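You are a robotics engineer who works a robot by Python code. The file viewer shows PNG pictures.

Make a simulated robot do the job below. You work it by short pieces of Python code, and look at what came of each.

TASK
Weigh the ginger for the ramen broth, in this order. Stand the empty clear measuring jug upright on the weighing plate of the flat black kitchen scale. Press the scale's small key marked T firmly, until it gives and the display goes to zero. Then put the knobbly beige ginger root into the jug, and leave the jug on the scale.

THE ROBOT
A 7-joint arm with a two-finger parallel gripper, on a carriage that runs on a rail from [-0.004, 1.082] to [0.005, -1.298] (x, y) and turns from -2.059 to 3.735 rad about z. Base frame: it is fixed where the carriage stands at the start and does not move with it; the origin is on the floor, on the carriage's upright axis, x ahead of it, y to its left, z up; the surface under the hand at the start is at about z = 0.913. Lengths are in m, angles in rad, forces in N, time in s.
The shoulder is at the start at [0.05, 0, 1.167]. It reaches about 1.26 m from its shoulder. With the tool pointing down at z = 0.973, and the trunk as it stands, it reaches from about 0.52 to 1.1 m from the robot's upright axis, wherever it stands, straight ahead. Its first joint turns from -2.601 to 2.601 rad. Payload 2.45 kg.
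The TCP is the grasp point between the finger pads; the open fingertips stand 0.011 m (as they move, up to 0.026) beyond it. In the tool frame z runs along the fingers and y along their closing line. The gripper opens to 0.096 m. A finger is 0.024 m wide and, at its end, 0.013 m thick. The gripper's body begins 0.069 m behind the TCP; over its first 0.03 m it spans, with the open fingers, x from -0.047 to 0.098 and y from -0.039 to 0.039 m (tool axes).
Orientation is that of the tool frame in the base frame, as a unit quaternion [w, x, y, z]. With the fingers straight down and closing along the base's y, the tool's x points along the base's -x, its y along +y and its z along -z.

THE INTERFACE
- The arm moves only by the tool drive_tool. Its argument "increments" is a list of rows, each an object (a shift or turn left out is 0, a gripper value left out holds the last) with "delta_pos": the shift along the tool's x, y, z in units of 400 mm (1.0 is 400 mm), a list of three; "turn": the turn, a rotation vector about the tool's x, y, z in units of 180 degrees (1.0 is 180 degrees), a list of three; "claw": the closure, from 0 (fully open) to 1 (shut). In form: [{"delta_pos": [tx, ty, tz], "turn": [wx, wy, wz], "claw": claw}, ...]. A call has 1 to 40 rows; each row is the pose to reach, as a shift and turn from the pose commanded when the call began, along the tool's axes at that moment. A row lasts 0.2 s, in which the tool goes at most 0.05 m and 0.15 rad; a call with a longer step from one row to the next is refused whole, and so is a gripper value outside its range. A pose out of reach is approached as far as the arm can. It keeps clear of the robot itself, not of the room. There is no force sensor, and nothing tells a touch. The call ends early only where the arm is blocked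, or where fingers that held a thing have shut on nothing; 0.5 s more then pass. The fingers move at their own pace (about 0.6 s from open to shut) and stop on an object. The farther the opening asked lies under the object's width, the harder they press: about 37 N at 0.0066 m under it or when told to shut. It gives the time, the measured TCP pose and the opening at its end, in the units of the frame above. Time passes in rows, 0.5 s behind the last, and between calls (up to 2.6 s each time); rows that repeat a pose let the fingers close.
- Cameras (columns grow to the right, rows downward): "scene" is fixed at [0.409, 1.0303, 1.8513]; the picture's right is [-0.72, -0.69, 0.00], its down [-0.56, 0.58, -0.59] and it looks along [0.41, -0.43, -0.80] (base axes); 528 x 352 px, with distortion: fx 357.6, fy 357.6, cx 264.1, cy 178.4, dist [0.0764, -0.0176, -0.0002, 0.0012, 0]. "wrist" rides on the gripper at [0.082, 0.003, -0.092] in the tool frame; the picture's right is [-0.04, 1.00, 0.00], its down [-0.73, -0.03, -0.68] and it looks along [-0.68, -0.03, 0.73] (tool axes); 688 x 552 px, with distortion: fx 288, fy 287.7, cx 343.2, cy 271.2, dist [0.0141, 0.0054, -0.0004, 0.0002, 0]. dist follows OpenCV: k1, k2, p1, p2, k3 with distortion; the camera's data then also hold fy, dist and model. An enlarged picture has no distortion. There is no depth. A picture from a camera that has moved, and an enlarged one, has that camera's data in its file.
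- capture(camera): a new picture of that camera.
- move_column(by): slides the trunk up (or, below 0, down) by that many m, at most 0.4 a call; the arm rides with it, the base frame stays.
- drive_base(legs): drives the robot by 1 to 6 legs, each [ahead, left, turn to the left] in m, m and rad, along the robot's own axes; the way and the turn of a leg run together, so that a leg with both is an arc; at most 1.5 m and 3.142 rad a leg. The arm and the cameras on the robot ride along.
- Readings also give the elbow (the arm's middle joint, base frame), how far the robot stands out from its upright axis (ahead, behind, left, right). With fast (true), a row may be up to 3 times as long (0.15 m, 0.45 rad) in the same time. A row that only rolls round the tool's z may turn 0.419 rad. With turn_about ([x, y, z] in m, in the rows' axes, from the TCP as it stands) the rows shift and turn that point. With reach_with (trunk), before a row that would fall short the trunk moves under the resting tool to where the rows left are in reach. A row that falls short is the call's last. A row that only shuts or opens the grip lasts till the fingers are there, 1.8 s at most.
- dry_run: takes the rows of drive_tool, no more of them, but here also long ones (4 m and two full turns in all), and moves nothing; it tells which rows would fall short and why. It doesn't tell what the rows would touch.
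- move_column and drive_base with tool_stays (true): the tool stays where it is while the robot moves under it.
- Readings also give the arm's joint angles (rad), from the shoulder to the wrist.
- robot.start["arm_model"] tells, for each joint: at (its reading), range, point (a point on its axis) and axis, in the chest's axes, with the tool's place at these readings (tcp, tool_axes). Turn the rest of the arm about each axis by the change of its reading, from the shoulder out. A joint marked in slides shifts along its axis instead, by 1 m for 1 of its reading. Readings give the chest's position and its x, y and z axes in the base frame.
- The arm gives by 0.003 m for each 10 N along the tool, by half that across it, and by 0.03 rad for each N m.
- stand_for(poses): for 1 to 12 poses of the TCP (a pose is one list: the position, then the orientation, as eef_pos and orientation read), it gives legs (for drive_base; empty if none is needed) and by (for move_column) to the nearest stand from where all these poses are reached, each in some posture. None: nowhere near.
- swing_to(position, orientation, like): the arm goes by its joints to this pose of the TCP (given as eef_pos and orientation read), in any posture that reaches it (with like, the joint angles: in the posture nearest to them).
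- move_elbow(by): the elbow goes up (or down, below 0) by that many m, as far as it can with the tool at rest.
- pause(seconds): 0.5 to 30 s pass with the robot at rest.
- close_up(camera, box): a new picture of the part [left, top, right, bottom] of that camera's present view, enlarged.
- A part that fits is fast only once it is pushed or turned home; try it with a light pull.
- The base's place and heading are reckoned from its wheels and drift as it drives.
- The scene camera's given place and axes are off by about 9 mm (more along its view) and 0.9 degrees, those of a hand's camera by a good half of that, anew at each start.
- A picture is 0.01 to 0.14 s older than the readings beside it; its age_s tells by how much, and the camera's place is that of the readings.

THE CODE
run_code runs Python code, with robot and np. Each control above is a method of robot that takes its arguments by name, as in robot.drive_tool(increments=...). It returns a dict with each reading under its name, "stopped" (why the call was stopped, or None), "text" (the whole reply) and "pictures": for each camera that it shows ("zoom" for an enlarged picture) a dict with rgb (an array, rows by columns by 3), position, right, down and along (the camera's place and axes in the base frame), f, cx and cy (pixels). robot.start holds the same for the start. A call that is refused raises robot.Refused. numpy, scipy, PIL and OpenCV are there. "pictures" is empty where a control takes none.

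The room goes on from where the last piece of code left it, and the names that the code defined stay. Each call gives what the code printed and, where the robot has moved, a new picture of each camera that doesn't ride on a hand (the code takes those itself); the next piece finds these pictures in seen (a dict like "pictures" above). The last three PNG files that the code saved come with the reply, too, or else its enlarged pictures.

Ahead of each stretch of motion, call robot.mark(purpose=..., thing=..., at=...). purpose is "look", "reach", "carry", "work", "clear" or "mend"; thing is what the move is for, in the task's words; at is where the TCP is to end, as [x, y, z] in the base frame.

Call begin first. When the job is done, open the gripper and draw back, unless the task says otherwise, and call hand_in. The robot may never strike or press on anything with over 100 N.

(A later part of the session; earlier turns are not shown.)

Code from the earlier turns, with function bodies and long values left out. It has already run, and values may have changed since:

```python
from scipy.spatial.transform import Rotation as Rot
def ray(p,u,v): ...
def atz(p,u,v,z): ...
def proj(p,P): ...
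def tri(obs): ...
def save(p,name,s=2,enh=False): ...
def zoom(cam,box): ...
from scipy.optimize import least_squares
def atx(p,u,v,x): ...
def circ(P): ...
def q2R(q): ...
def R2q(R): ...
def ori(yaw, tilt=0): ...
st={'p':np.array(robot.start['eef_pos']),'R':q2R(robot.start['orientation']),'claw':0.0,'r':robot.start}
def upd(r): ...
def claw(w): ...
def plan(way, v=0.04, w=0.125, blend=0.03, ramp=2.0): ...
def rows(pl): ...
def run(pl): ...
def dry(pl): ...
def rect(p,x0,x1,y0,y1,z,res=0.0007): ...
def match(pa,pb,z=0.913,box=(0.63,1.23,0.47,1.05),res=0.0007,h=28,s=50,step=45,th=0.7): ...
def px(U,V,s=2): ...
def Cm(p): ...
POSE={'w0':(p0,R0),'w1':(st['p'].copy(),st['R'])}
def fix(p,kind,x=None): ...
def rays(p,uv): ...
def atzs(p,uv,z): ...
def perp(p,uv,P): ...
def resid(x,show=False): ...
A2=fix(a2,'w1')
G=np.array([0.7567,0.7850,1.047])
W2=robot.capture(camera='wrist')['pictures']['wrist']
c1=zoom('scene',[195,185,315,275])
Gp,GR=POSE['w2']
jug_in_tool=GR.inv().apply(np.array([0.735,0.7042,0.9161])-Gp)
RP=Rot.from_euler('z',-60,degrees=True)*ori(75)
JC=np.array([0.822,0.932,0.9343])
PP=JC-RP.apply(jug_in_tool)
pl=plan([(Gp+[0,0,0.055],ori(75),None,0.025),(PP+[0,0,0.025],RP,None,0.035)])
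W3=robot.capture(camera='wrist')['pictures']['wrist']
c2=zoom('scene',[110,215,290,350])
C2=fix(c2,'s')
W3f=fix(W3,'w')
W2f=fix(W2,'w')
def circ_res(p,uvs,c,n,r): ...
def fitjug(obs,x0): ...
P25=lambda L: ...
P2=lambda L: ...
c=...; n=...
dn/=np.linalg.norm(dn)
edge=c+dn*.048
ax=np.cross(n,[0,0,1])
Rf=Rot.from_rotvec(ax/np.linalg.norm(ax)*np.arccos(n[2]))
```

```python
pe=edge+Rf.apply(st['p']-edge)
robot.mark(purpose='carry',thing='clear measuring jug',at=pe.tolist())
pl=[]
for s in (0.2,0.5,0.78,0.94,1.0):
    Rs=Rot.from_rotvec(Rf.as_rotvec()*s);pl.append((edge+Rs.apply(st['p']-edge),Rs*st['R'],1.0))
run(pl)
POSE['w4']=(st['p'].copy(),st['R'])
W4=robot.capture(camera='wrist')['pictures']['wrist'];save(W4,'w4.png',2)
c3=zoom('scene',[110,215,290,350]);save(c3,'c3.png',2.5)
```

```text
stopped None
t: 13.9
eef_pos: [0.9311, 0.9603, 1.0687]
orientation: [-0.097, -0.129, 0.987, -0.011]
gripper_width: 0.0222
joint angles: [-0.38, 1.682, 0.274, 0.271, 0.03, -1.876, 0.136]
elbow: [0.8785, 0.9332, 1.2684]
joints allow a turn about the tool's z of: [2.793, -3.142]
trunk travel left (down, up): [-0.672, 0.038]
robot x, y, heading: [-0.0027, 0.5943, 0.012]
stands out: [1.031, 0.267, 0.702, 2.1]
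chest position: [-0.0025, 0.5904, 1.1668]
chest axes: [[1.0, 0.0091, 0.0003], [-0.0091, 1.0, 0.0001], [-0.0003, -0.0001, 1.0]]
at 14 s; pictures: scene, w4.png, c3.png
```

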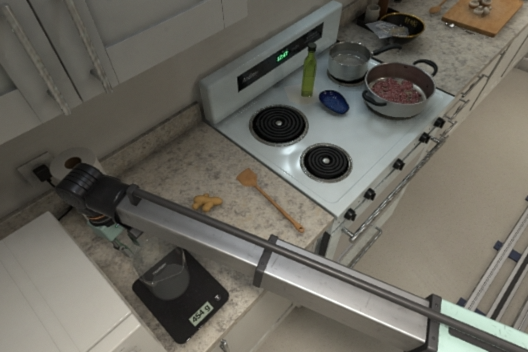

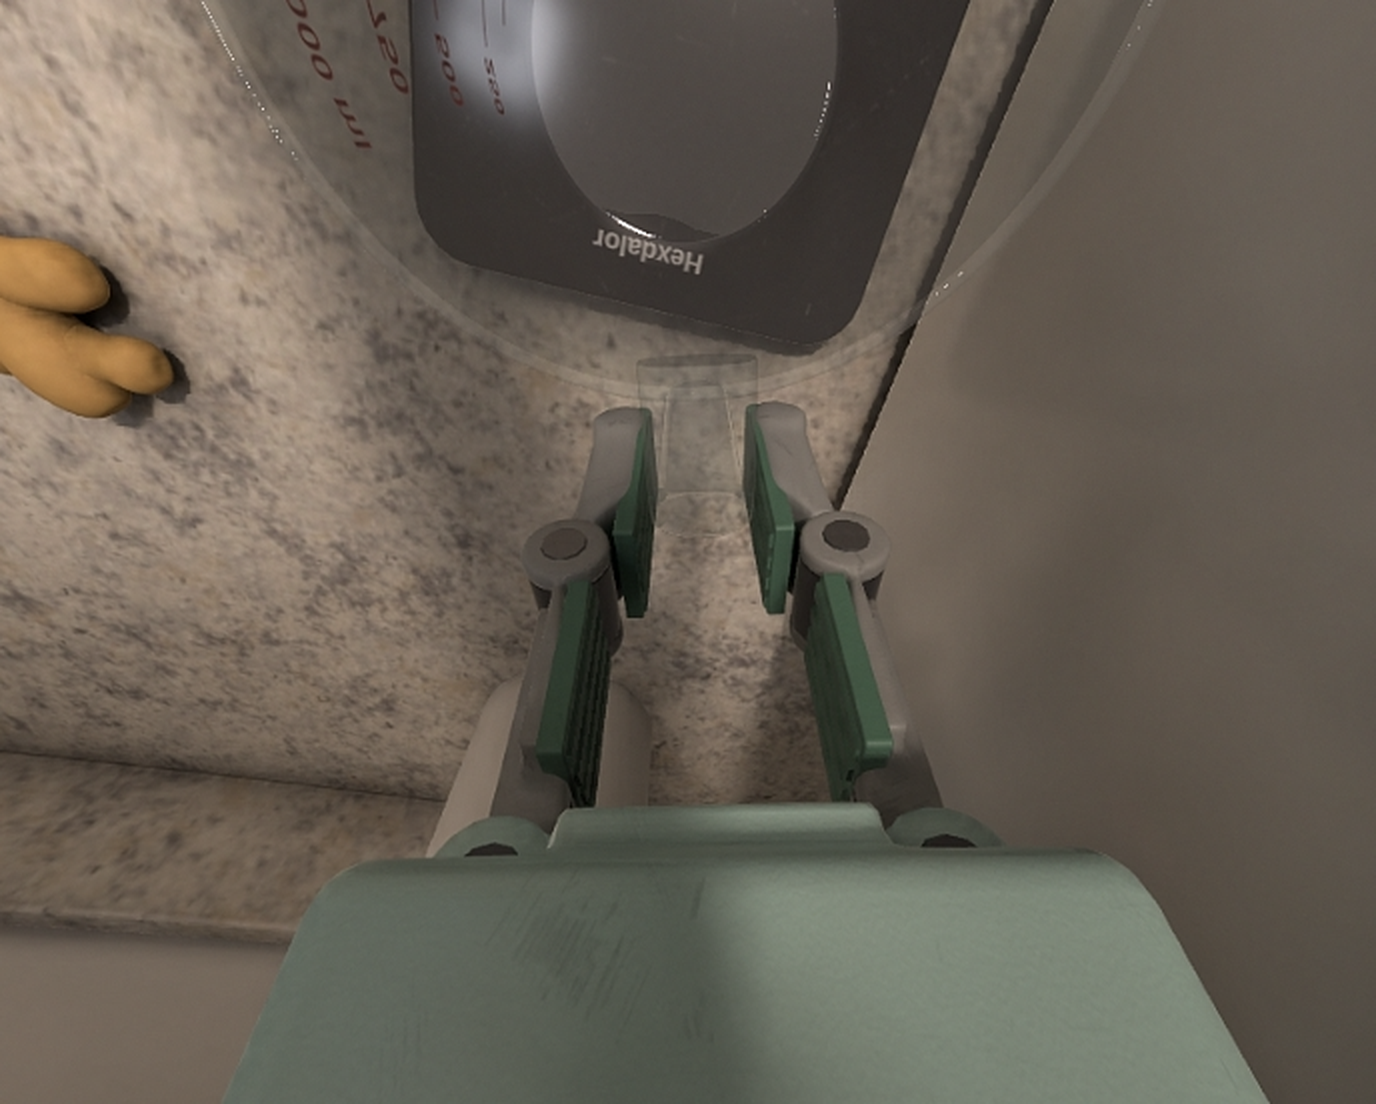

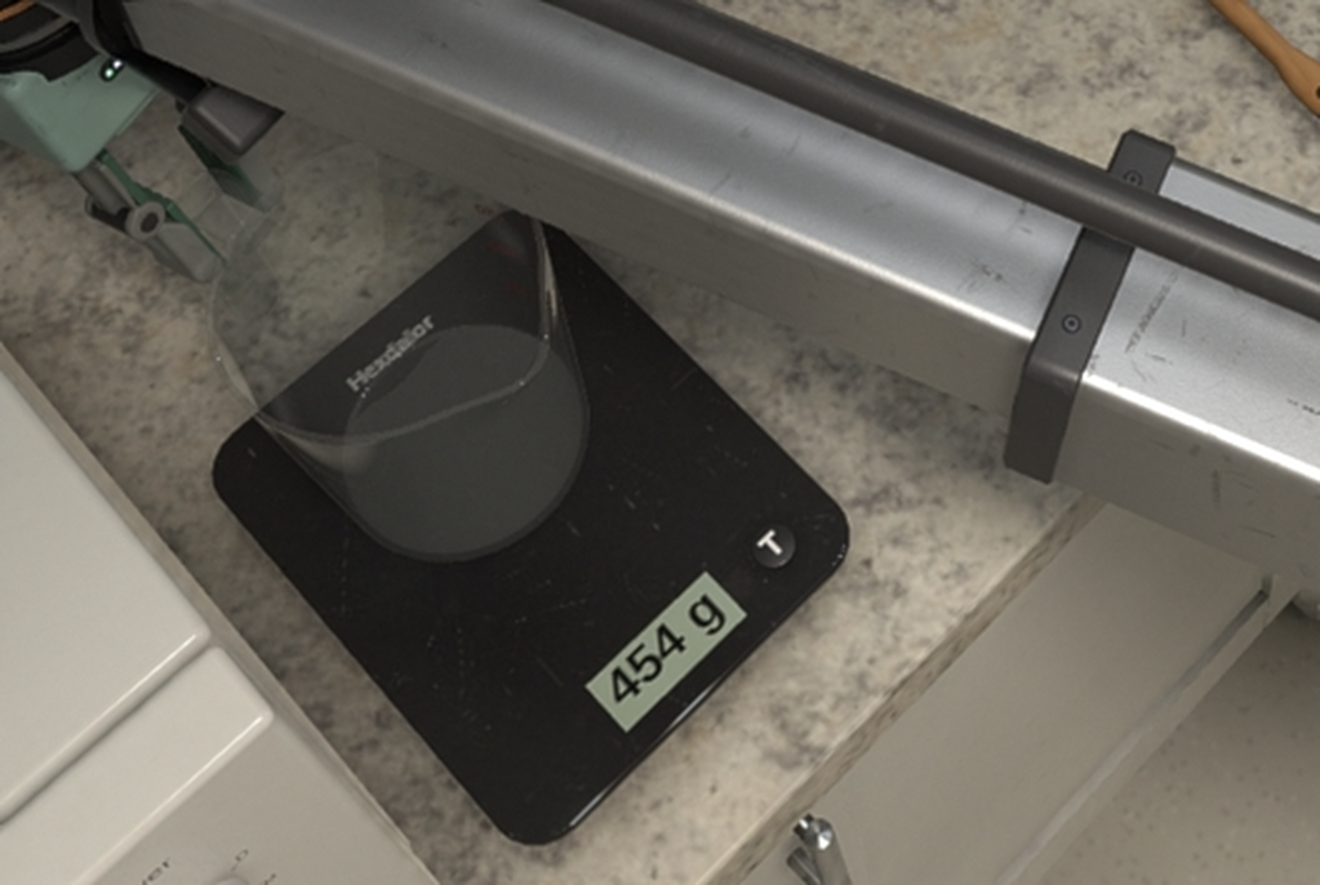

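```python
up=np.array([0.925,0.958,1.132])
robot.mark(purpose='clear',thing='clear measuring jug',at=up.tolist())
c_=claw(0.05)
pl=[(st['p'],st['R'],c_)]
st['claw']=c_
pl+=plan([(up,ori(15,0),c_,0.03)])
run(pl)
POSE['w5']=(st['p'].copy(),st['R'])
W5=robot.capture(camera='wrist')['pictures']['wrist'];save(W5,'w5.png',2)
c4=zoom('scene',[110,215,290,350]);save(c4,'c4.png',2.5)
```

```text
stopped None
t: 16.1
eef_pos: [0.9253, 0.959, 1.1297]
orientation: [0.001, -0.13, 0.992, 0.0]
gripper_width: 0.0506
joint angles: [-0.387, 1.758, 0.255, 0.251, 0.0, -1.756, 0.138]
elbow: [0.836, 0.9186, 1.3276]
joints allow a turn about the tool's z of: [2.793, -3.142]
trunk travel left (down, up): [-0.672, 0.038]
robot x, y, heading: [-0.0027, 0.5943, 0.012]
stands out: [0.979, 0.267, 0.702, 2.099]
chest position: [-0.0022, 0.5904, 1.1667]
chest axes: [[1.0, 0.0091, 0.0], [-0.0091, 1.0, 0.0], [0.0, 0.0, 1.0]]
at 16 s; pictures: scene, w5.png, c4.png
```

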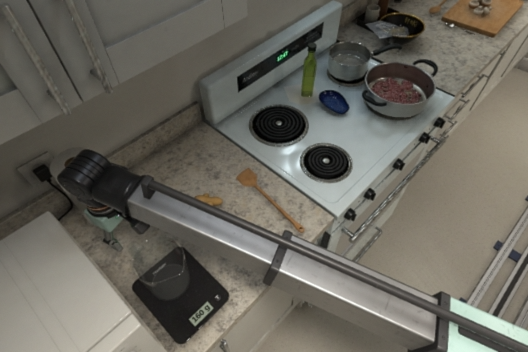

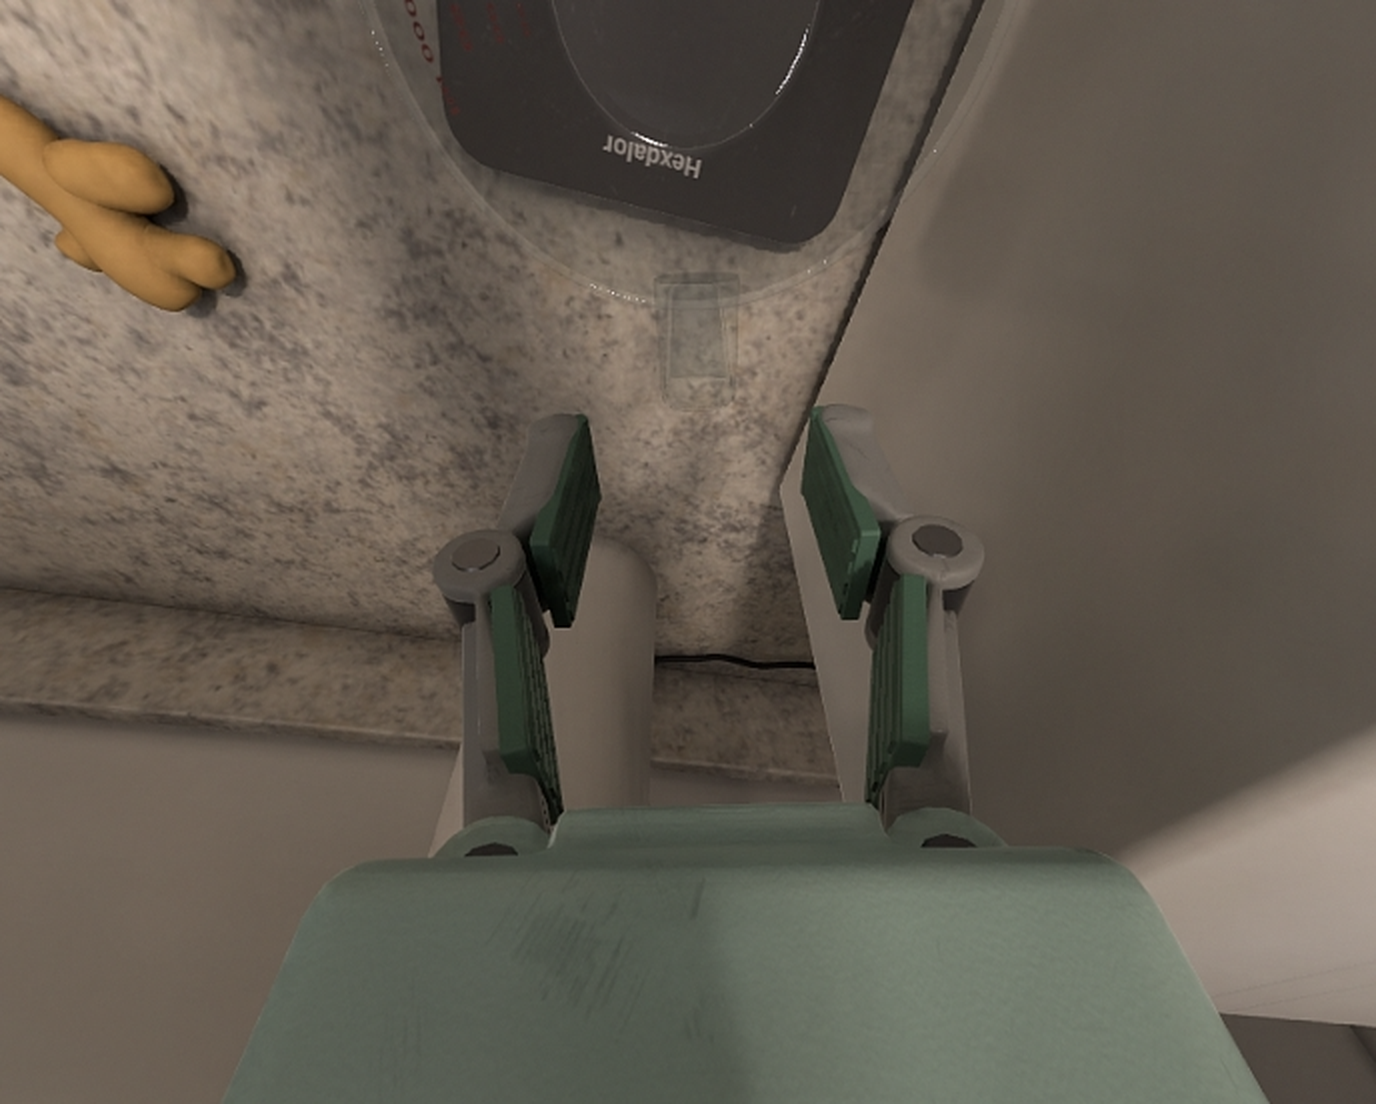

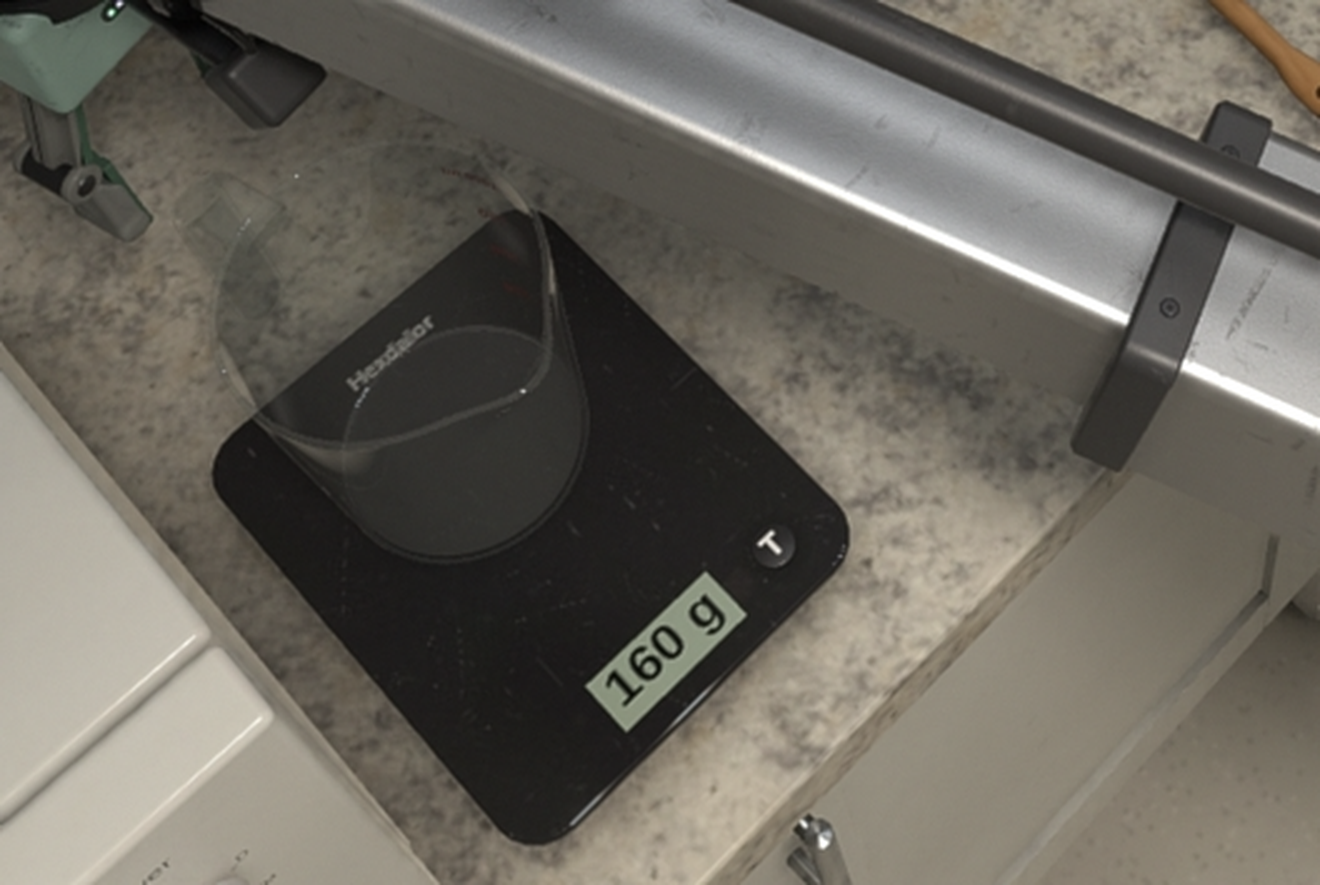

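```python
KEY=np.array([0.7215,0.8777,0.9373]);RK=ori(25,8)
TK=KEY-RK.apply([0.007,0,0.026]);print(TK)
robot.mark(purpose='reach',thing='key marked T',at=(TK+[0,0,0.02]).tolist())
pl=plan([([0.725,0.88,1.132],ori(23,6),1.0,0.042),(TK+[0,0,0.02],RK,1.0,0.035)])
dry(pl)
for p,R,c_ in pl: print(p+R.apply([0,0,.026]))
```

```text
[0.7245 0.8791 0.964 ]
12 every row is in reach
[0.9162 0.9554 1.1038]
[0.8907 0.9453 1.1041]
[0.8544 0.931  1.1045]
[0.8179 0.9166 1.105 ]
[0.7814 0.9022 1.1055]
[0.7482 0.8892 1.1029]
[0.7303 0.8821 1.0862]
[0.7276 0.8809 1.0557]
[0.7277 0.8808 1.0226]
[0.7277 0.8807 0.9897]
[0.7278 0.8807 0.9665]
[0.7278 0.8806 0.9583]
at 16 s; pictures: scene
```

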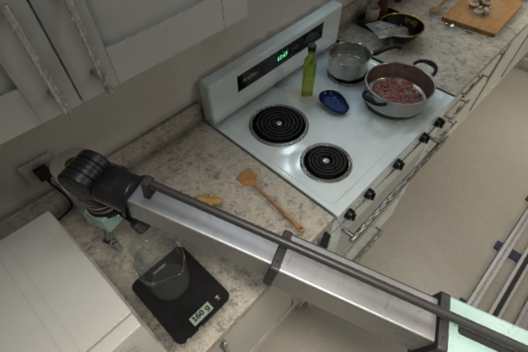

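```python
run(pl)
POSE['w6']=(st['p'].copy(),st['R'])
W6=robot.capture(camera='wrist')['pictures']['wrist'];save(W6,'w6.png',2)
k1=zoom('wrist',[285,130,415,234]);save(k1,'k1.png',2)
c5=zoom('scene',[160,265,260,332]);save(c5,'c5.png',2.5)
```

```text
stopped None
t: 19.0
eef_pos: [0.726, 0.8786, 0.9843]
orientation: [0.068, -0.219, 0.973, 0.012]
gripper_width: 0.0002
joint angles: [-0.393, 1.616, 0.124, 0.122, 0.0, -1.477, -0.04]
elbow: [0.6053, 0.8273, 1.1953]
joints allow a turn about the tool's z of: [2.967, -2.967]
trunk travel left (down, up): [-0.672, 0.038]
robot x, y, heading: [-0.0027, 0.5943, 0.012]
stands out: [0.768, 0.267, 0.702, 2.099]
chest position: [-0.0021, 0.5904, 1.1667]
chest axes: [[1.0, 0.0091, 0.0], [-0.0091, 1.0, 0.0], [0.0, 0.0, 1.0]]
at 19 s; pictures: scene, w6.png, k1.png, c5.png
```

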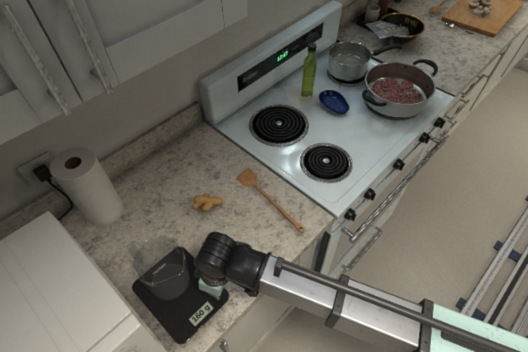

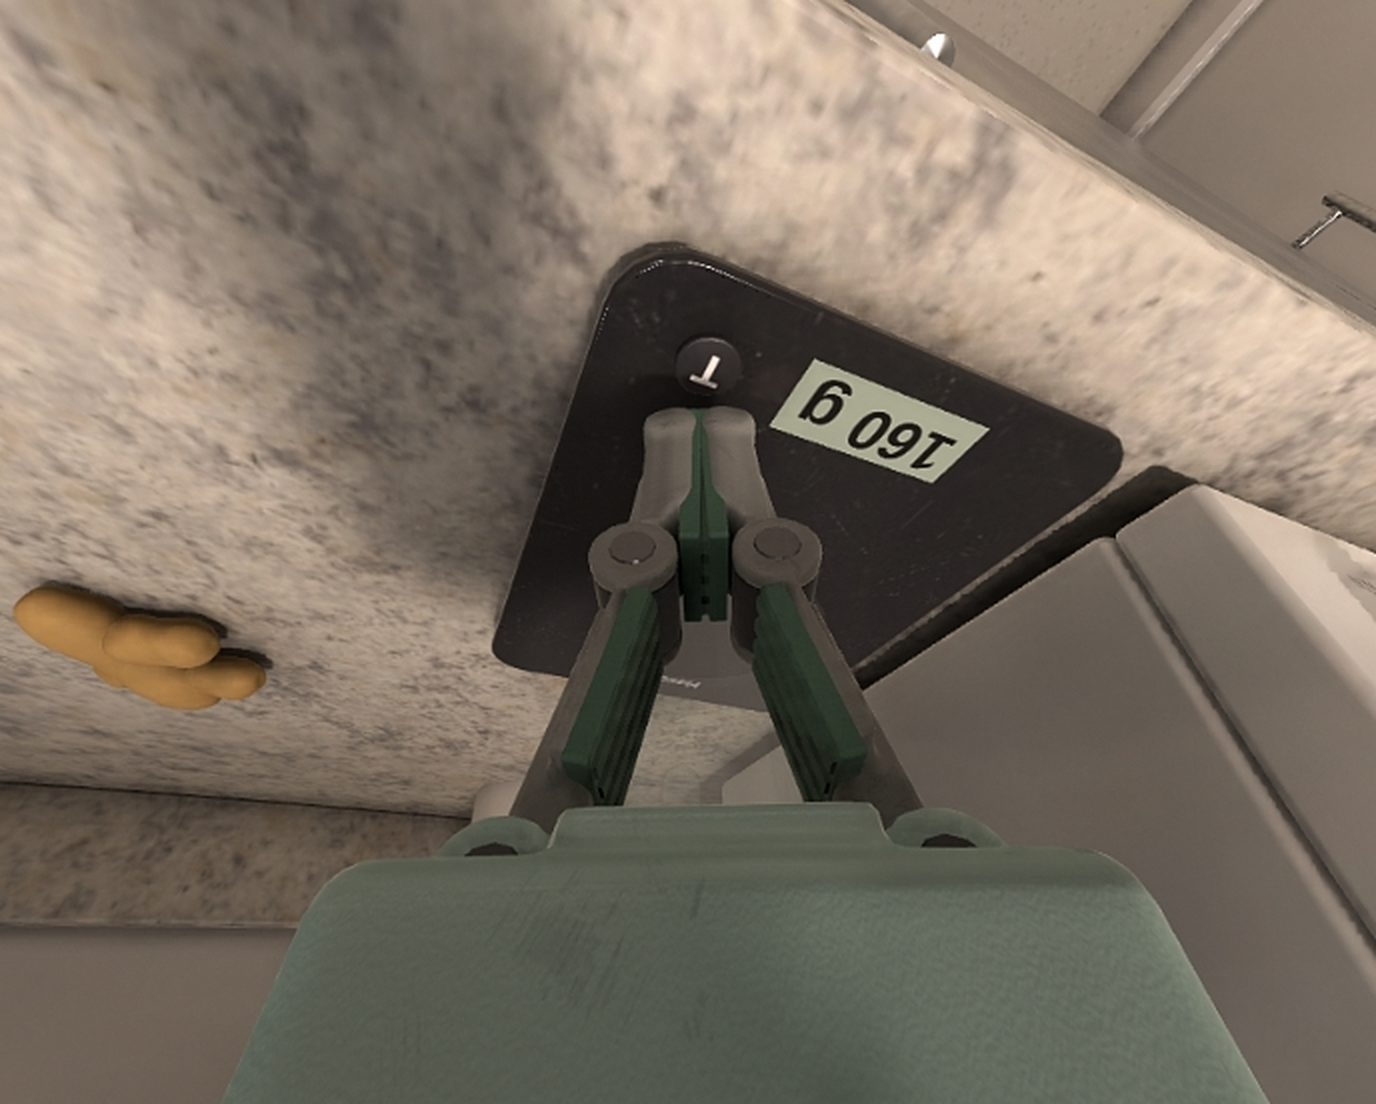

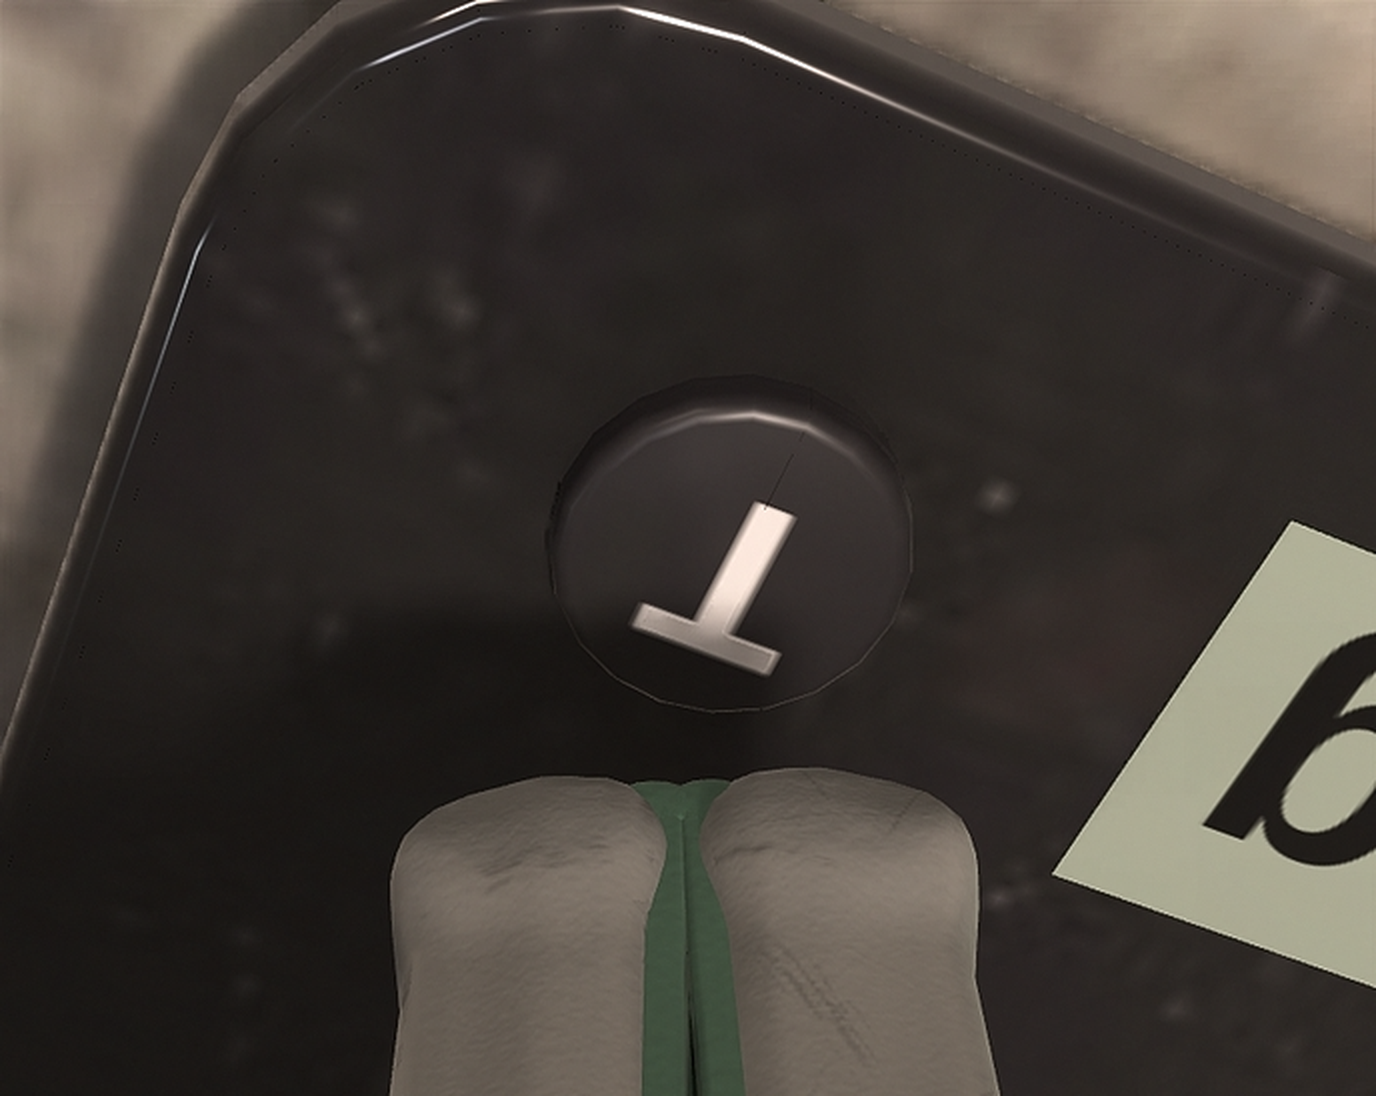

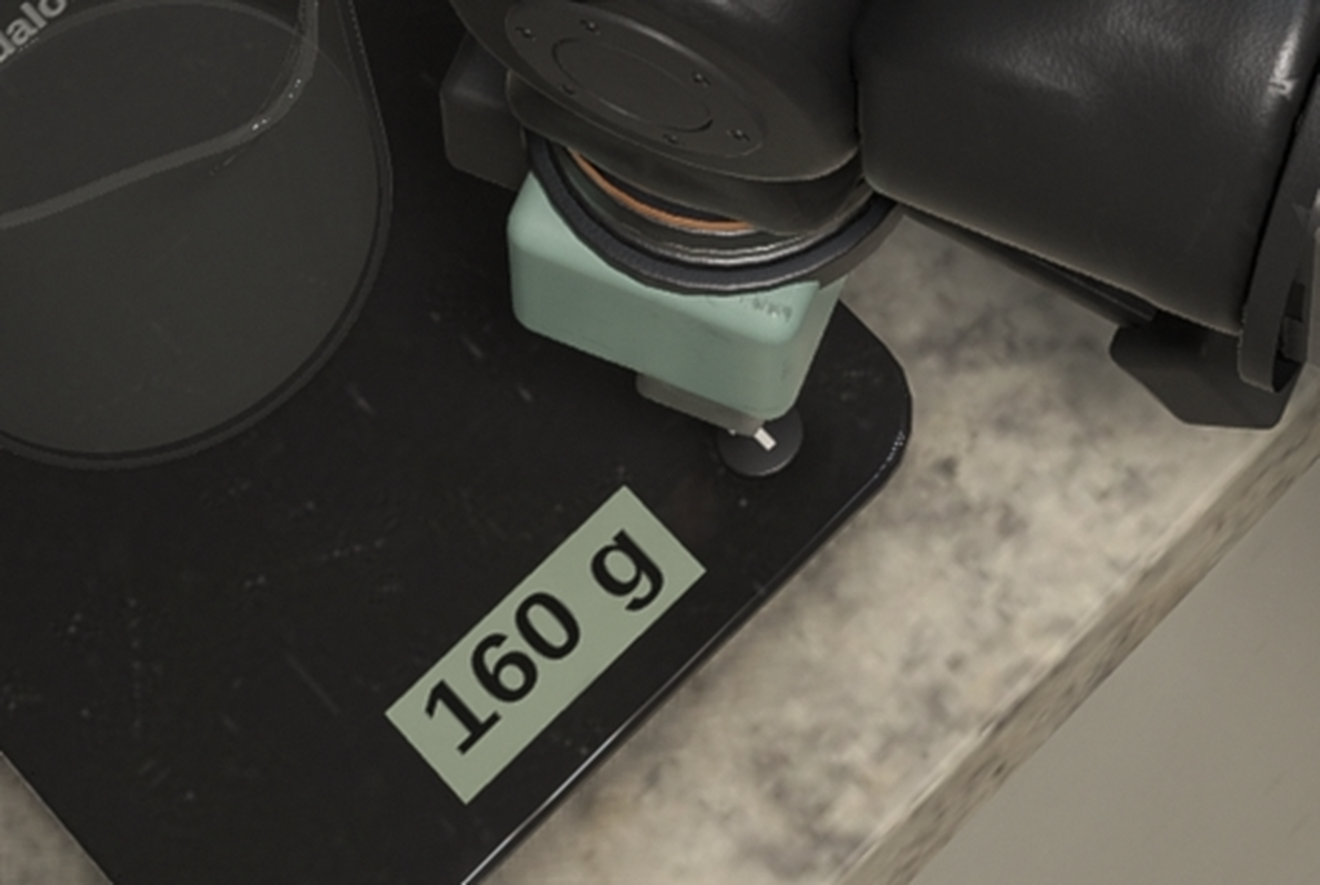

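```python
K1=fix(k1,'w');W6f=fix(W6,'w')
D=P2([(770,426),(814,359),(990,429),(935,483)])
for z in (0.930,0.932,0.9343,0.936):
    q=atzs(W6f,D,z);print(z,q.mean(0),np.linalg.norm(q[1]-q[2]),np.linalg.norm(q[0]-q[3]),np.linalg.norm(q[0]-q[1]),'key',atz(K1,*px(738,575),z+.003))
for i,(a,b) in enumerate(zip(D,P2([(1035,501),(1161,471),(1220,700),(1104,726)]))): print(tri([(W6f,*a),(A2,*b)]))
o,d=ray(K1,*px(682,783));o=st['R'].inv().apply(o-st['p']);d=st['R'].inv().apply(d)
for x in (.009,.0105,.012): t=o+d*(x-o[0])/d[0];print('tip',t,st['p']+st['R'].apply(t))
```

```text
0.93 [0.7219 0.9342 0.93  ] 0.06012232310423893 0.06045678953472162 0.023724770853736168 key [0.7218 0.8793 0.933 ]
0.932 [0.7207 0.9327 0.932 ] 0.05921194665058655 0.059541348566806616 0.023365528701431125 key [0.7206 0.8787 0.935 ]
0.9343 [0.7194 0.9311 0.9343] 0.05816501372888607 0.05848859145370454 0.02295240022628039 key [0.7192 0.878  0.9373]
0.936 [0.7184 0.9299 0.936 ] 0.05739119374328125 0.057710466630976835 0.02264704439682114 key [0.7182 0.8774 0.939 ]
(array([0.7337, 0.9043, 0.9308]), [np.float64(0.0004549188732071463), np.float64(0.00045491887320731083)])
(array([0.7094, 0.9034, 0.9322]), [np.float64(0.0005824963789089182), np.float64(0.000582496378908903)])
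(array([0.7097, 0.9639, 0.9311]), [np.float64(0.000665766166869028), np.float64(0.0006657661668689367)])
(array([0.7339, 0.9654, 0.9298]), [np.float64(0.00037584835400119963), np.float64(0.00037584835400176553)])
tip [ 0.009  -0.0004  0.0332] [0.7224 0.8762 0.9502]
tip [ 0.0105 -0.0005  0.0306] [0.7207 0.8754 0.9526]
tip [ 0.012  -0.0005  0.0279] [0.719  0.8746 0.955 ]
at 19 s; pictures: none, as the robot has not moved
```

```python
p6=st['p'].copy();R6=st['R']
robot.mark(purpose='work',thing='key marked T',at=(p6+[-0.001,0.002,-0.029]).tolist())
pl=[(p6+[-0.001*s,0.002*s,-dz],R6,1.0) for s,dz in ((.6,.010),(1,.018),(1,.023),(1,.0265),(1,.029))]
run(pl)
W7=robot.capture(camera='wrist')['pictures']['wrist']
k2=zoom('wrist',[280,110,510,294]);save(k2,'k2.png',2)
```

```text
stopped None
t: 20.2
eef_pos: [0.7224, 0.8806, 0.9598]
orientation: [0.069, -0.218, 0.973, 0.014]
gripper_width: 0.0002
joint angles: [-0.396, 1.58, 0.124, 0.12, 0.002, -1.44, -0.035]
elbow: [0.6055, 0.8285, 1.1734]
joints allow a turn about the tool's z of: [2.967, -2.967]
trunk travel left (down, up): [-0.672, 0.038]
robot x, y, heading: [-0.0027, 0.5943, 0.012]
stands out: [0.766, 0.267, 0.702, 2.1]
chest position: [-0.0028, 0.5903, 1.1669]
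chest axes: [[1.0, 0.0092, 0.0006], [-0.0092, 1.0, 0.0001], [-0.0006, -0.0001, 1.0]]
at 20 s; pictures: scene, k2.png
```

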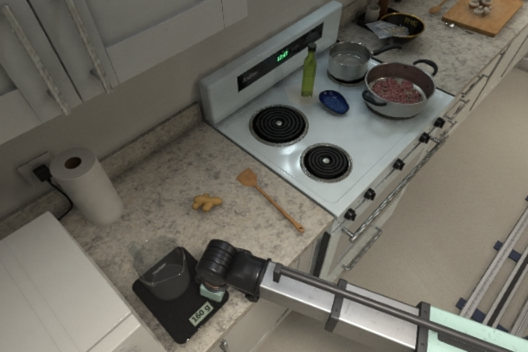

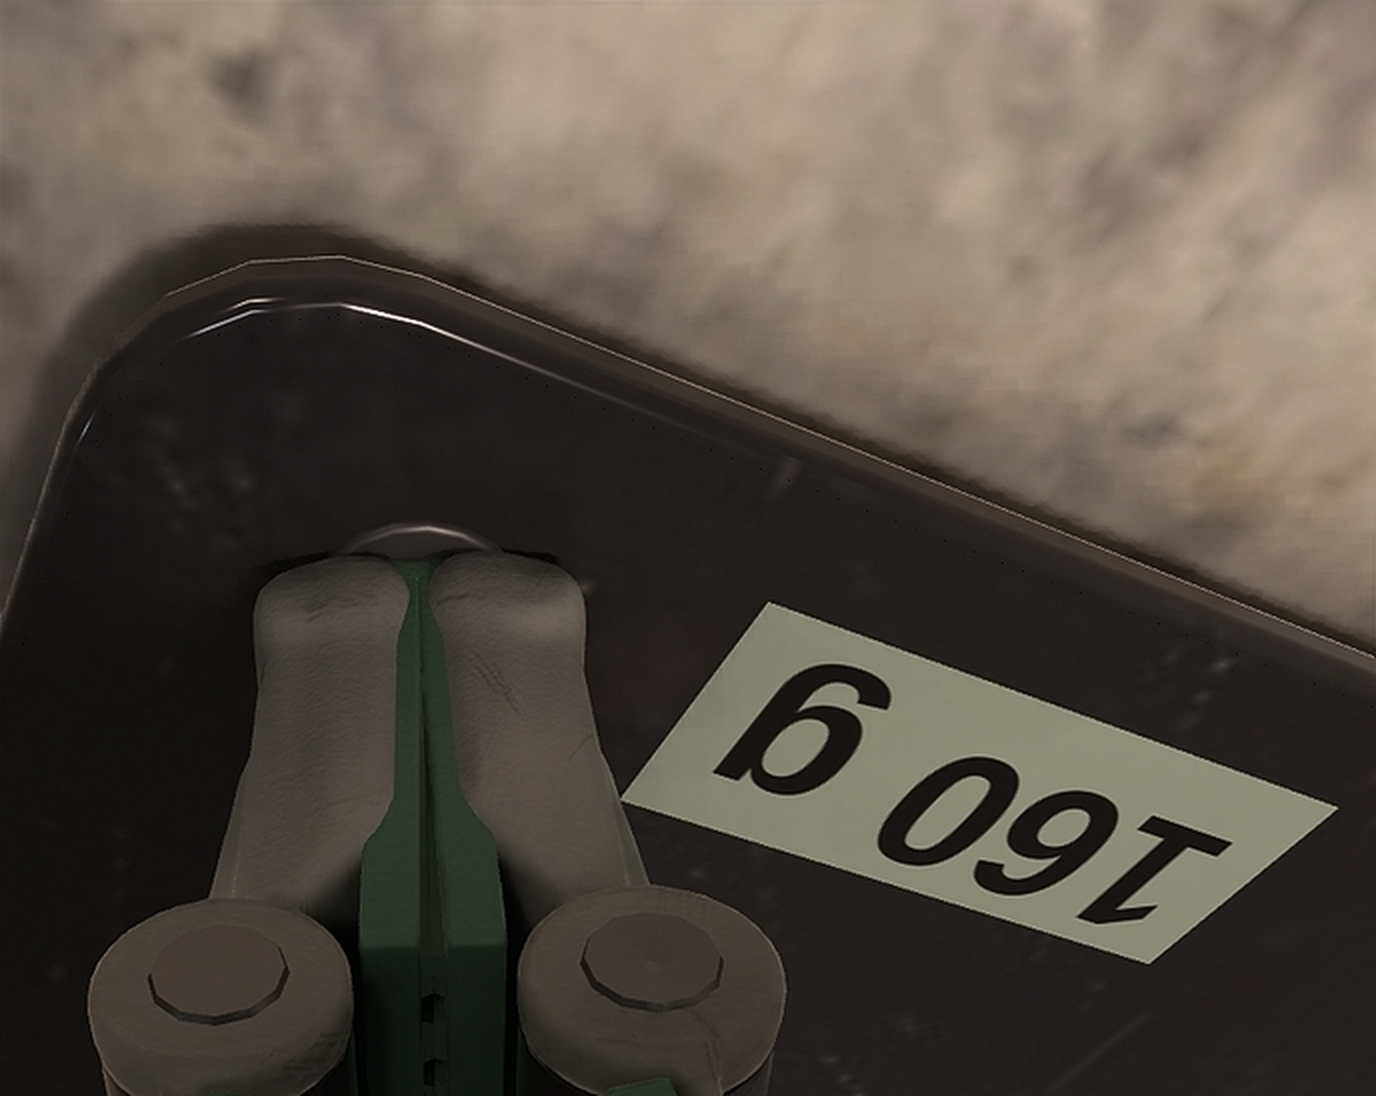

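```python
k3=zoom('wrist',[295,155,405,243]);save(np.clip(255*(k3['rgb']/255.)**0.55,0,255).astype(np.uint8),'k3.png',2)
save(np.clip(255*(k1['rgb']/255.)**0.55,0,255).astype(np.uint8),'k1.png',2)
k4=zoom('wrist',[280,110,510,294]);save(k4,'k4.png',1)
```

```text
at 20 s; pictures: k3.png, k1.png, k4.png
```

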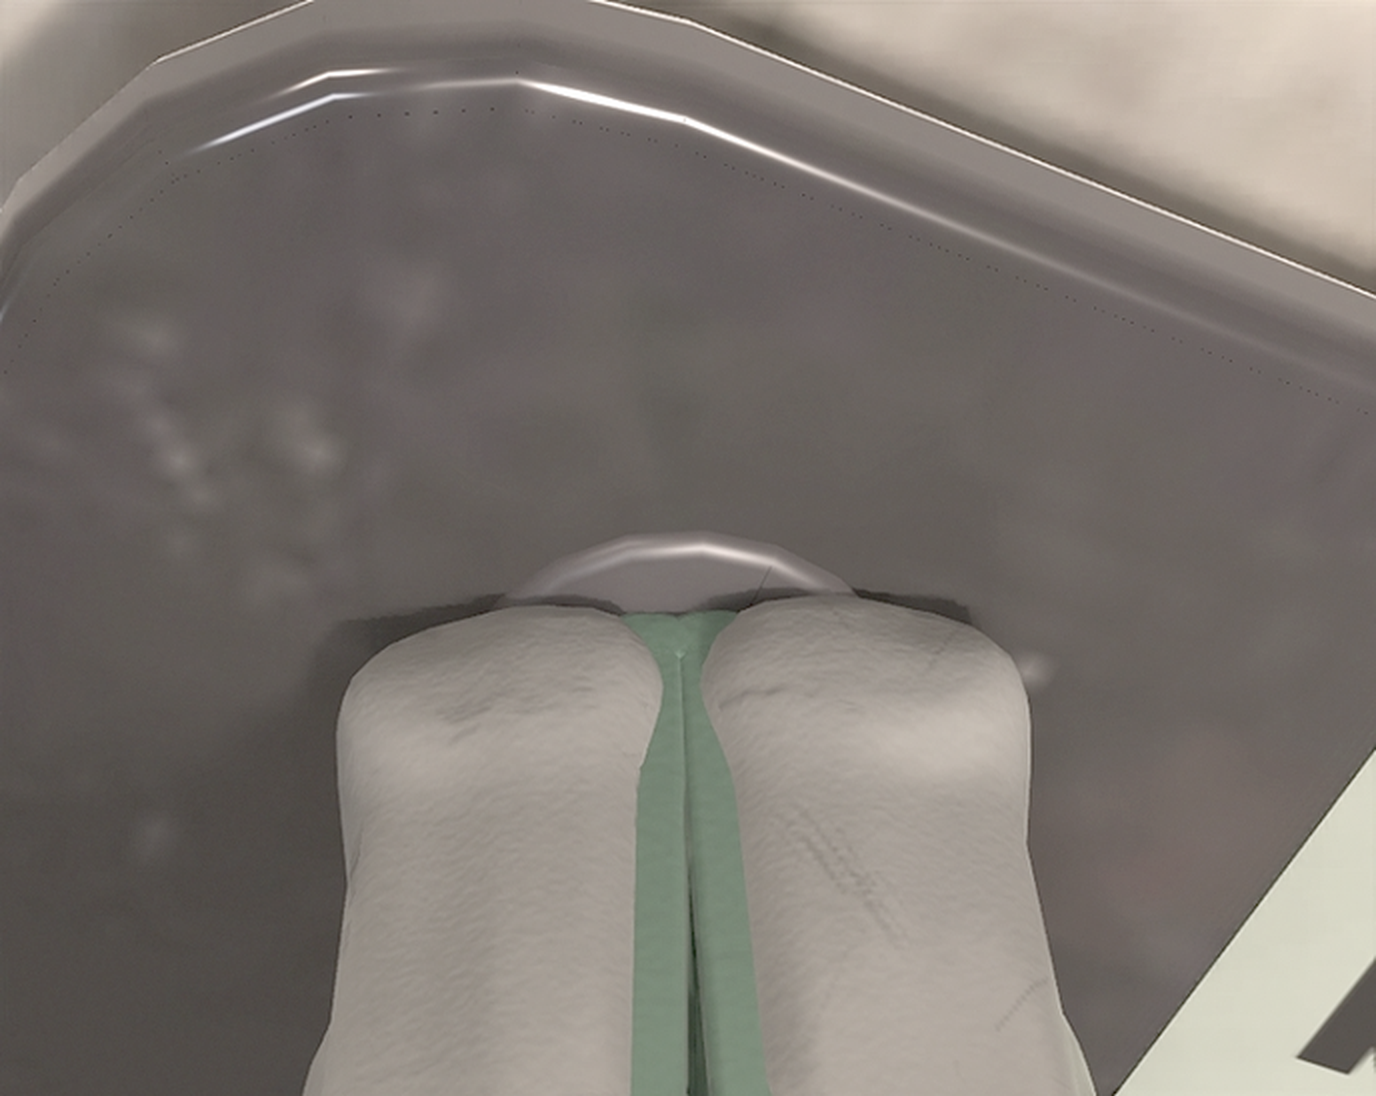

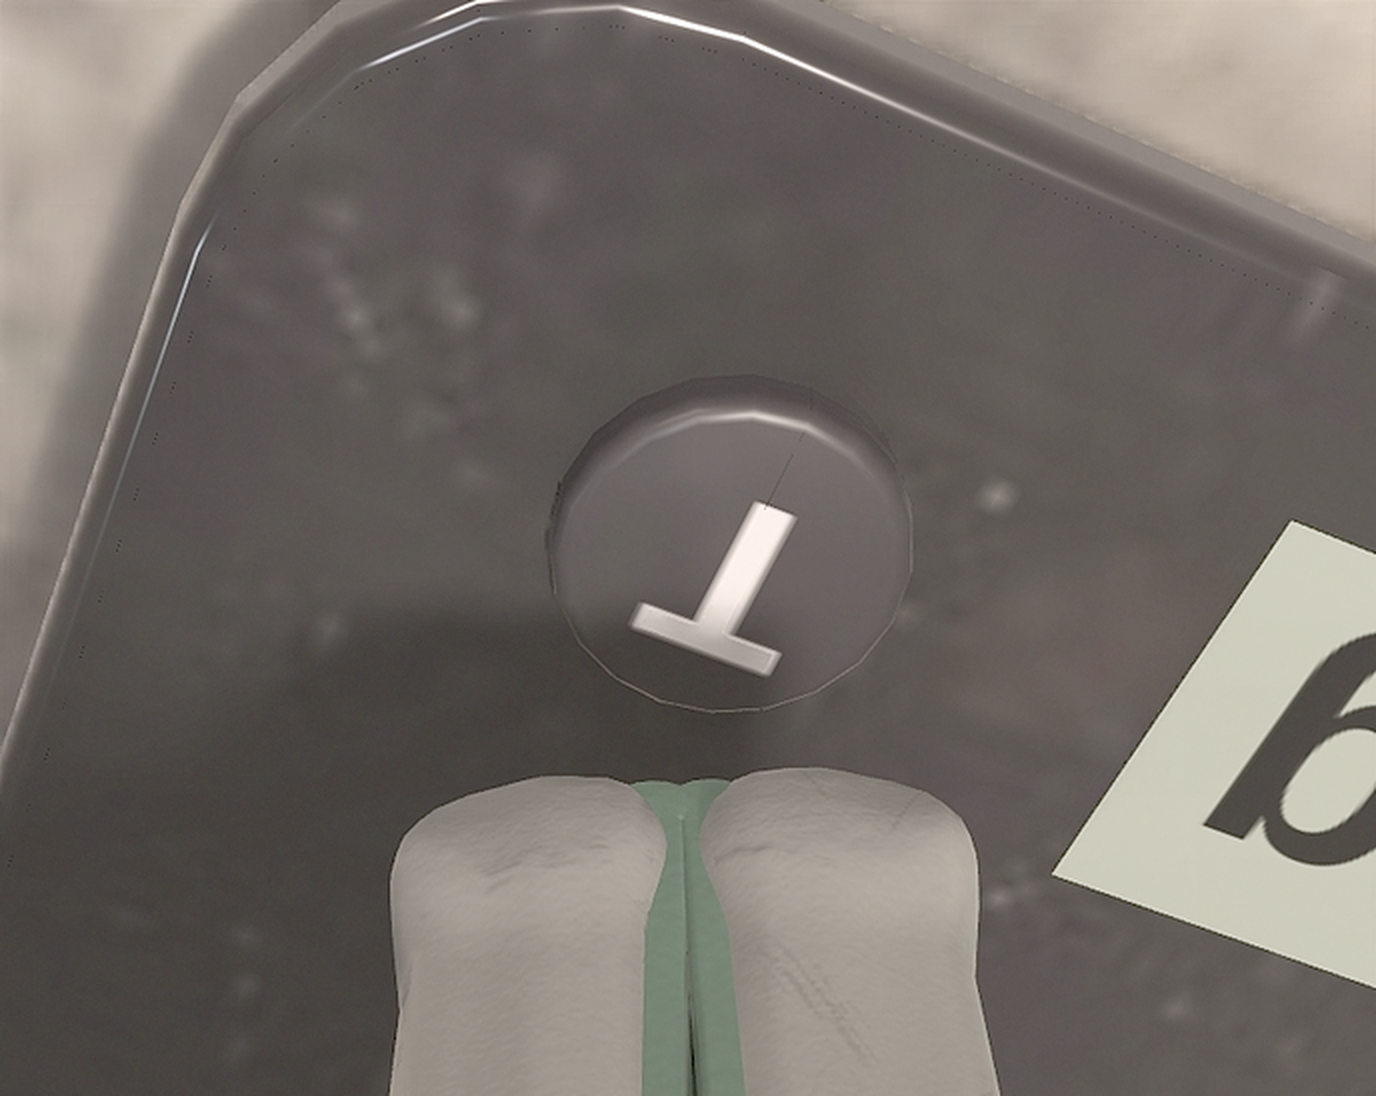

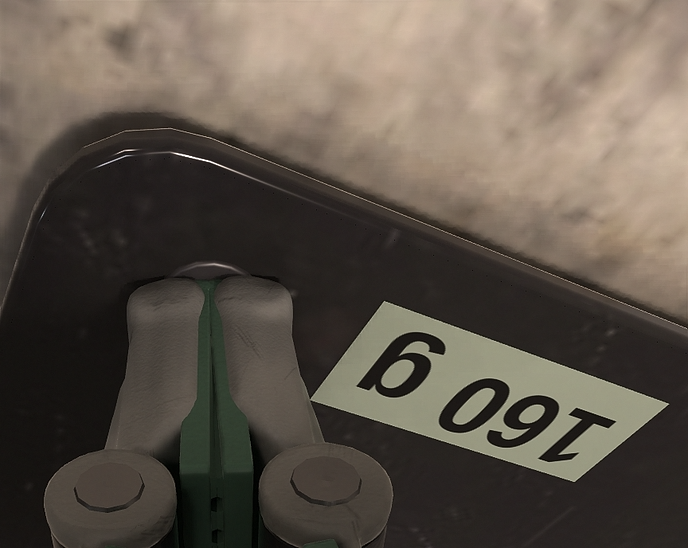

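```python
st['p']=p6+[-0.001,0.002,-0.029];st['R']=R6   # the commanded pose
e=p6+[-0.003,0.001,0.015]
robot.mark(purpose='clear',thing='key marked T',at=e.tolist())
run(plan([(e,R6,1.0,0.025)]))
W8=robot.capture(camera='wrist')['pictures']['wrist'];save(W8,'w8.png',2)
c6=zoom('scene',[110,215,290,350]);save(c6,'c6.png',2.5,True)
```

```text
stopped None
t: 21.4
eef_pos: [0.7196, 0.8789, 0.9986]
orientation: [0.068, -0.218, 0.973, 0.013]
gripper_width: 0.0002
joint angles: [-0.396, 1.637, 0.122, 0.12, 0.0, -1.496, -0.035]
elbow: [0.6018, 0.8263, 1.2077]
joints allow a turn about the tool's z of: [2.967, -2.967]
trunk travel left (down, up): [-0.672, 0.038]
robot x, y, heading: [-0.0027, 0.5943, 0.012]
stands out: [0.763, 0.267, 0.702, 2.099]
chest position: [-0.0022, 0.5904, 1.1667]
chest axes: [[1.0, 0.0091, 0.0], [-0.0091, 1.0, 0.0], [0.0, 0.0, 1.0]]
at 21 s; pictures: scene, w8.png, c6.png
```

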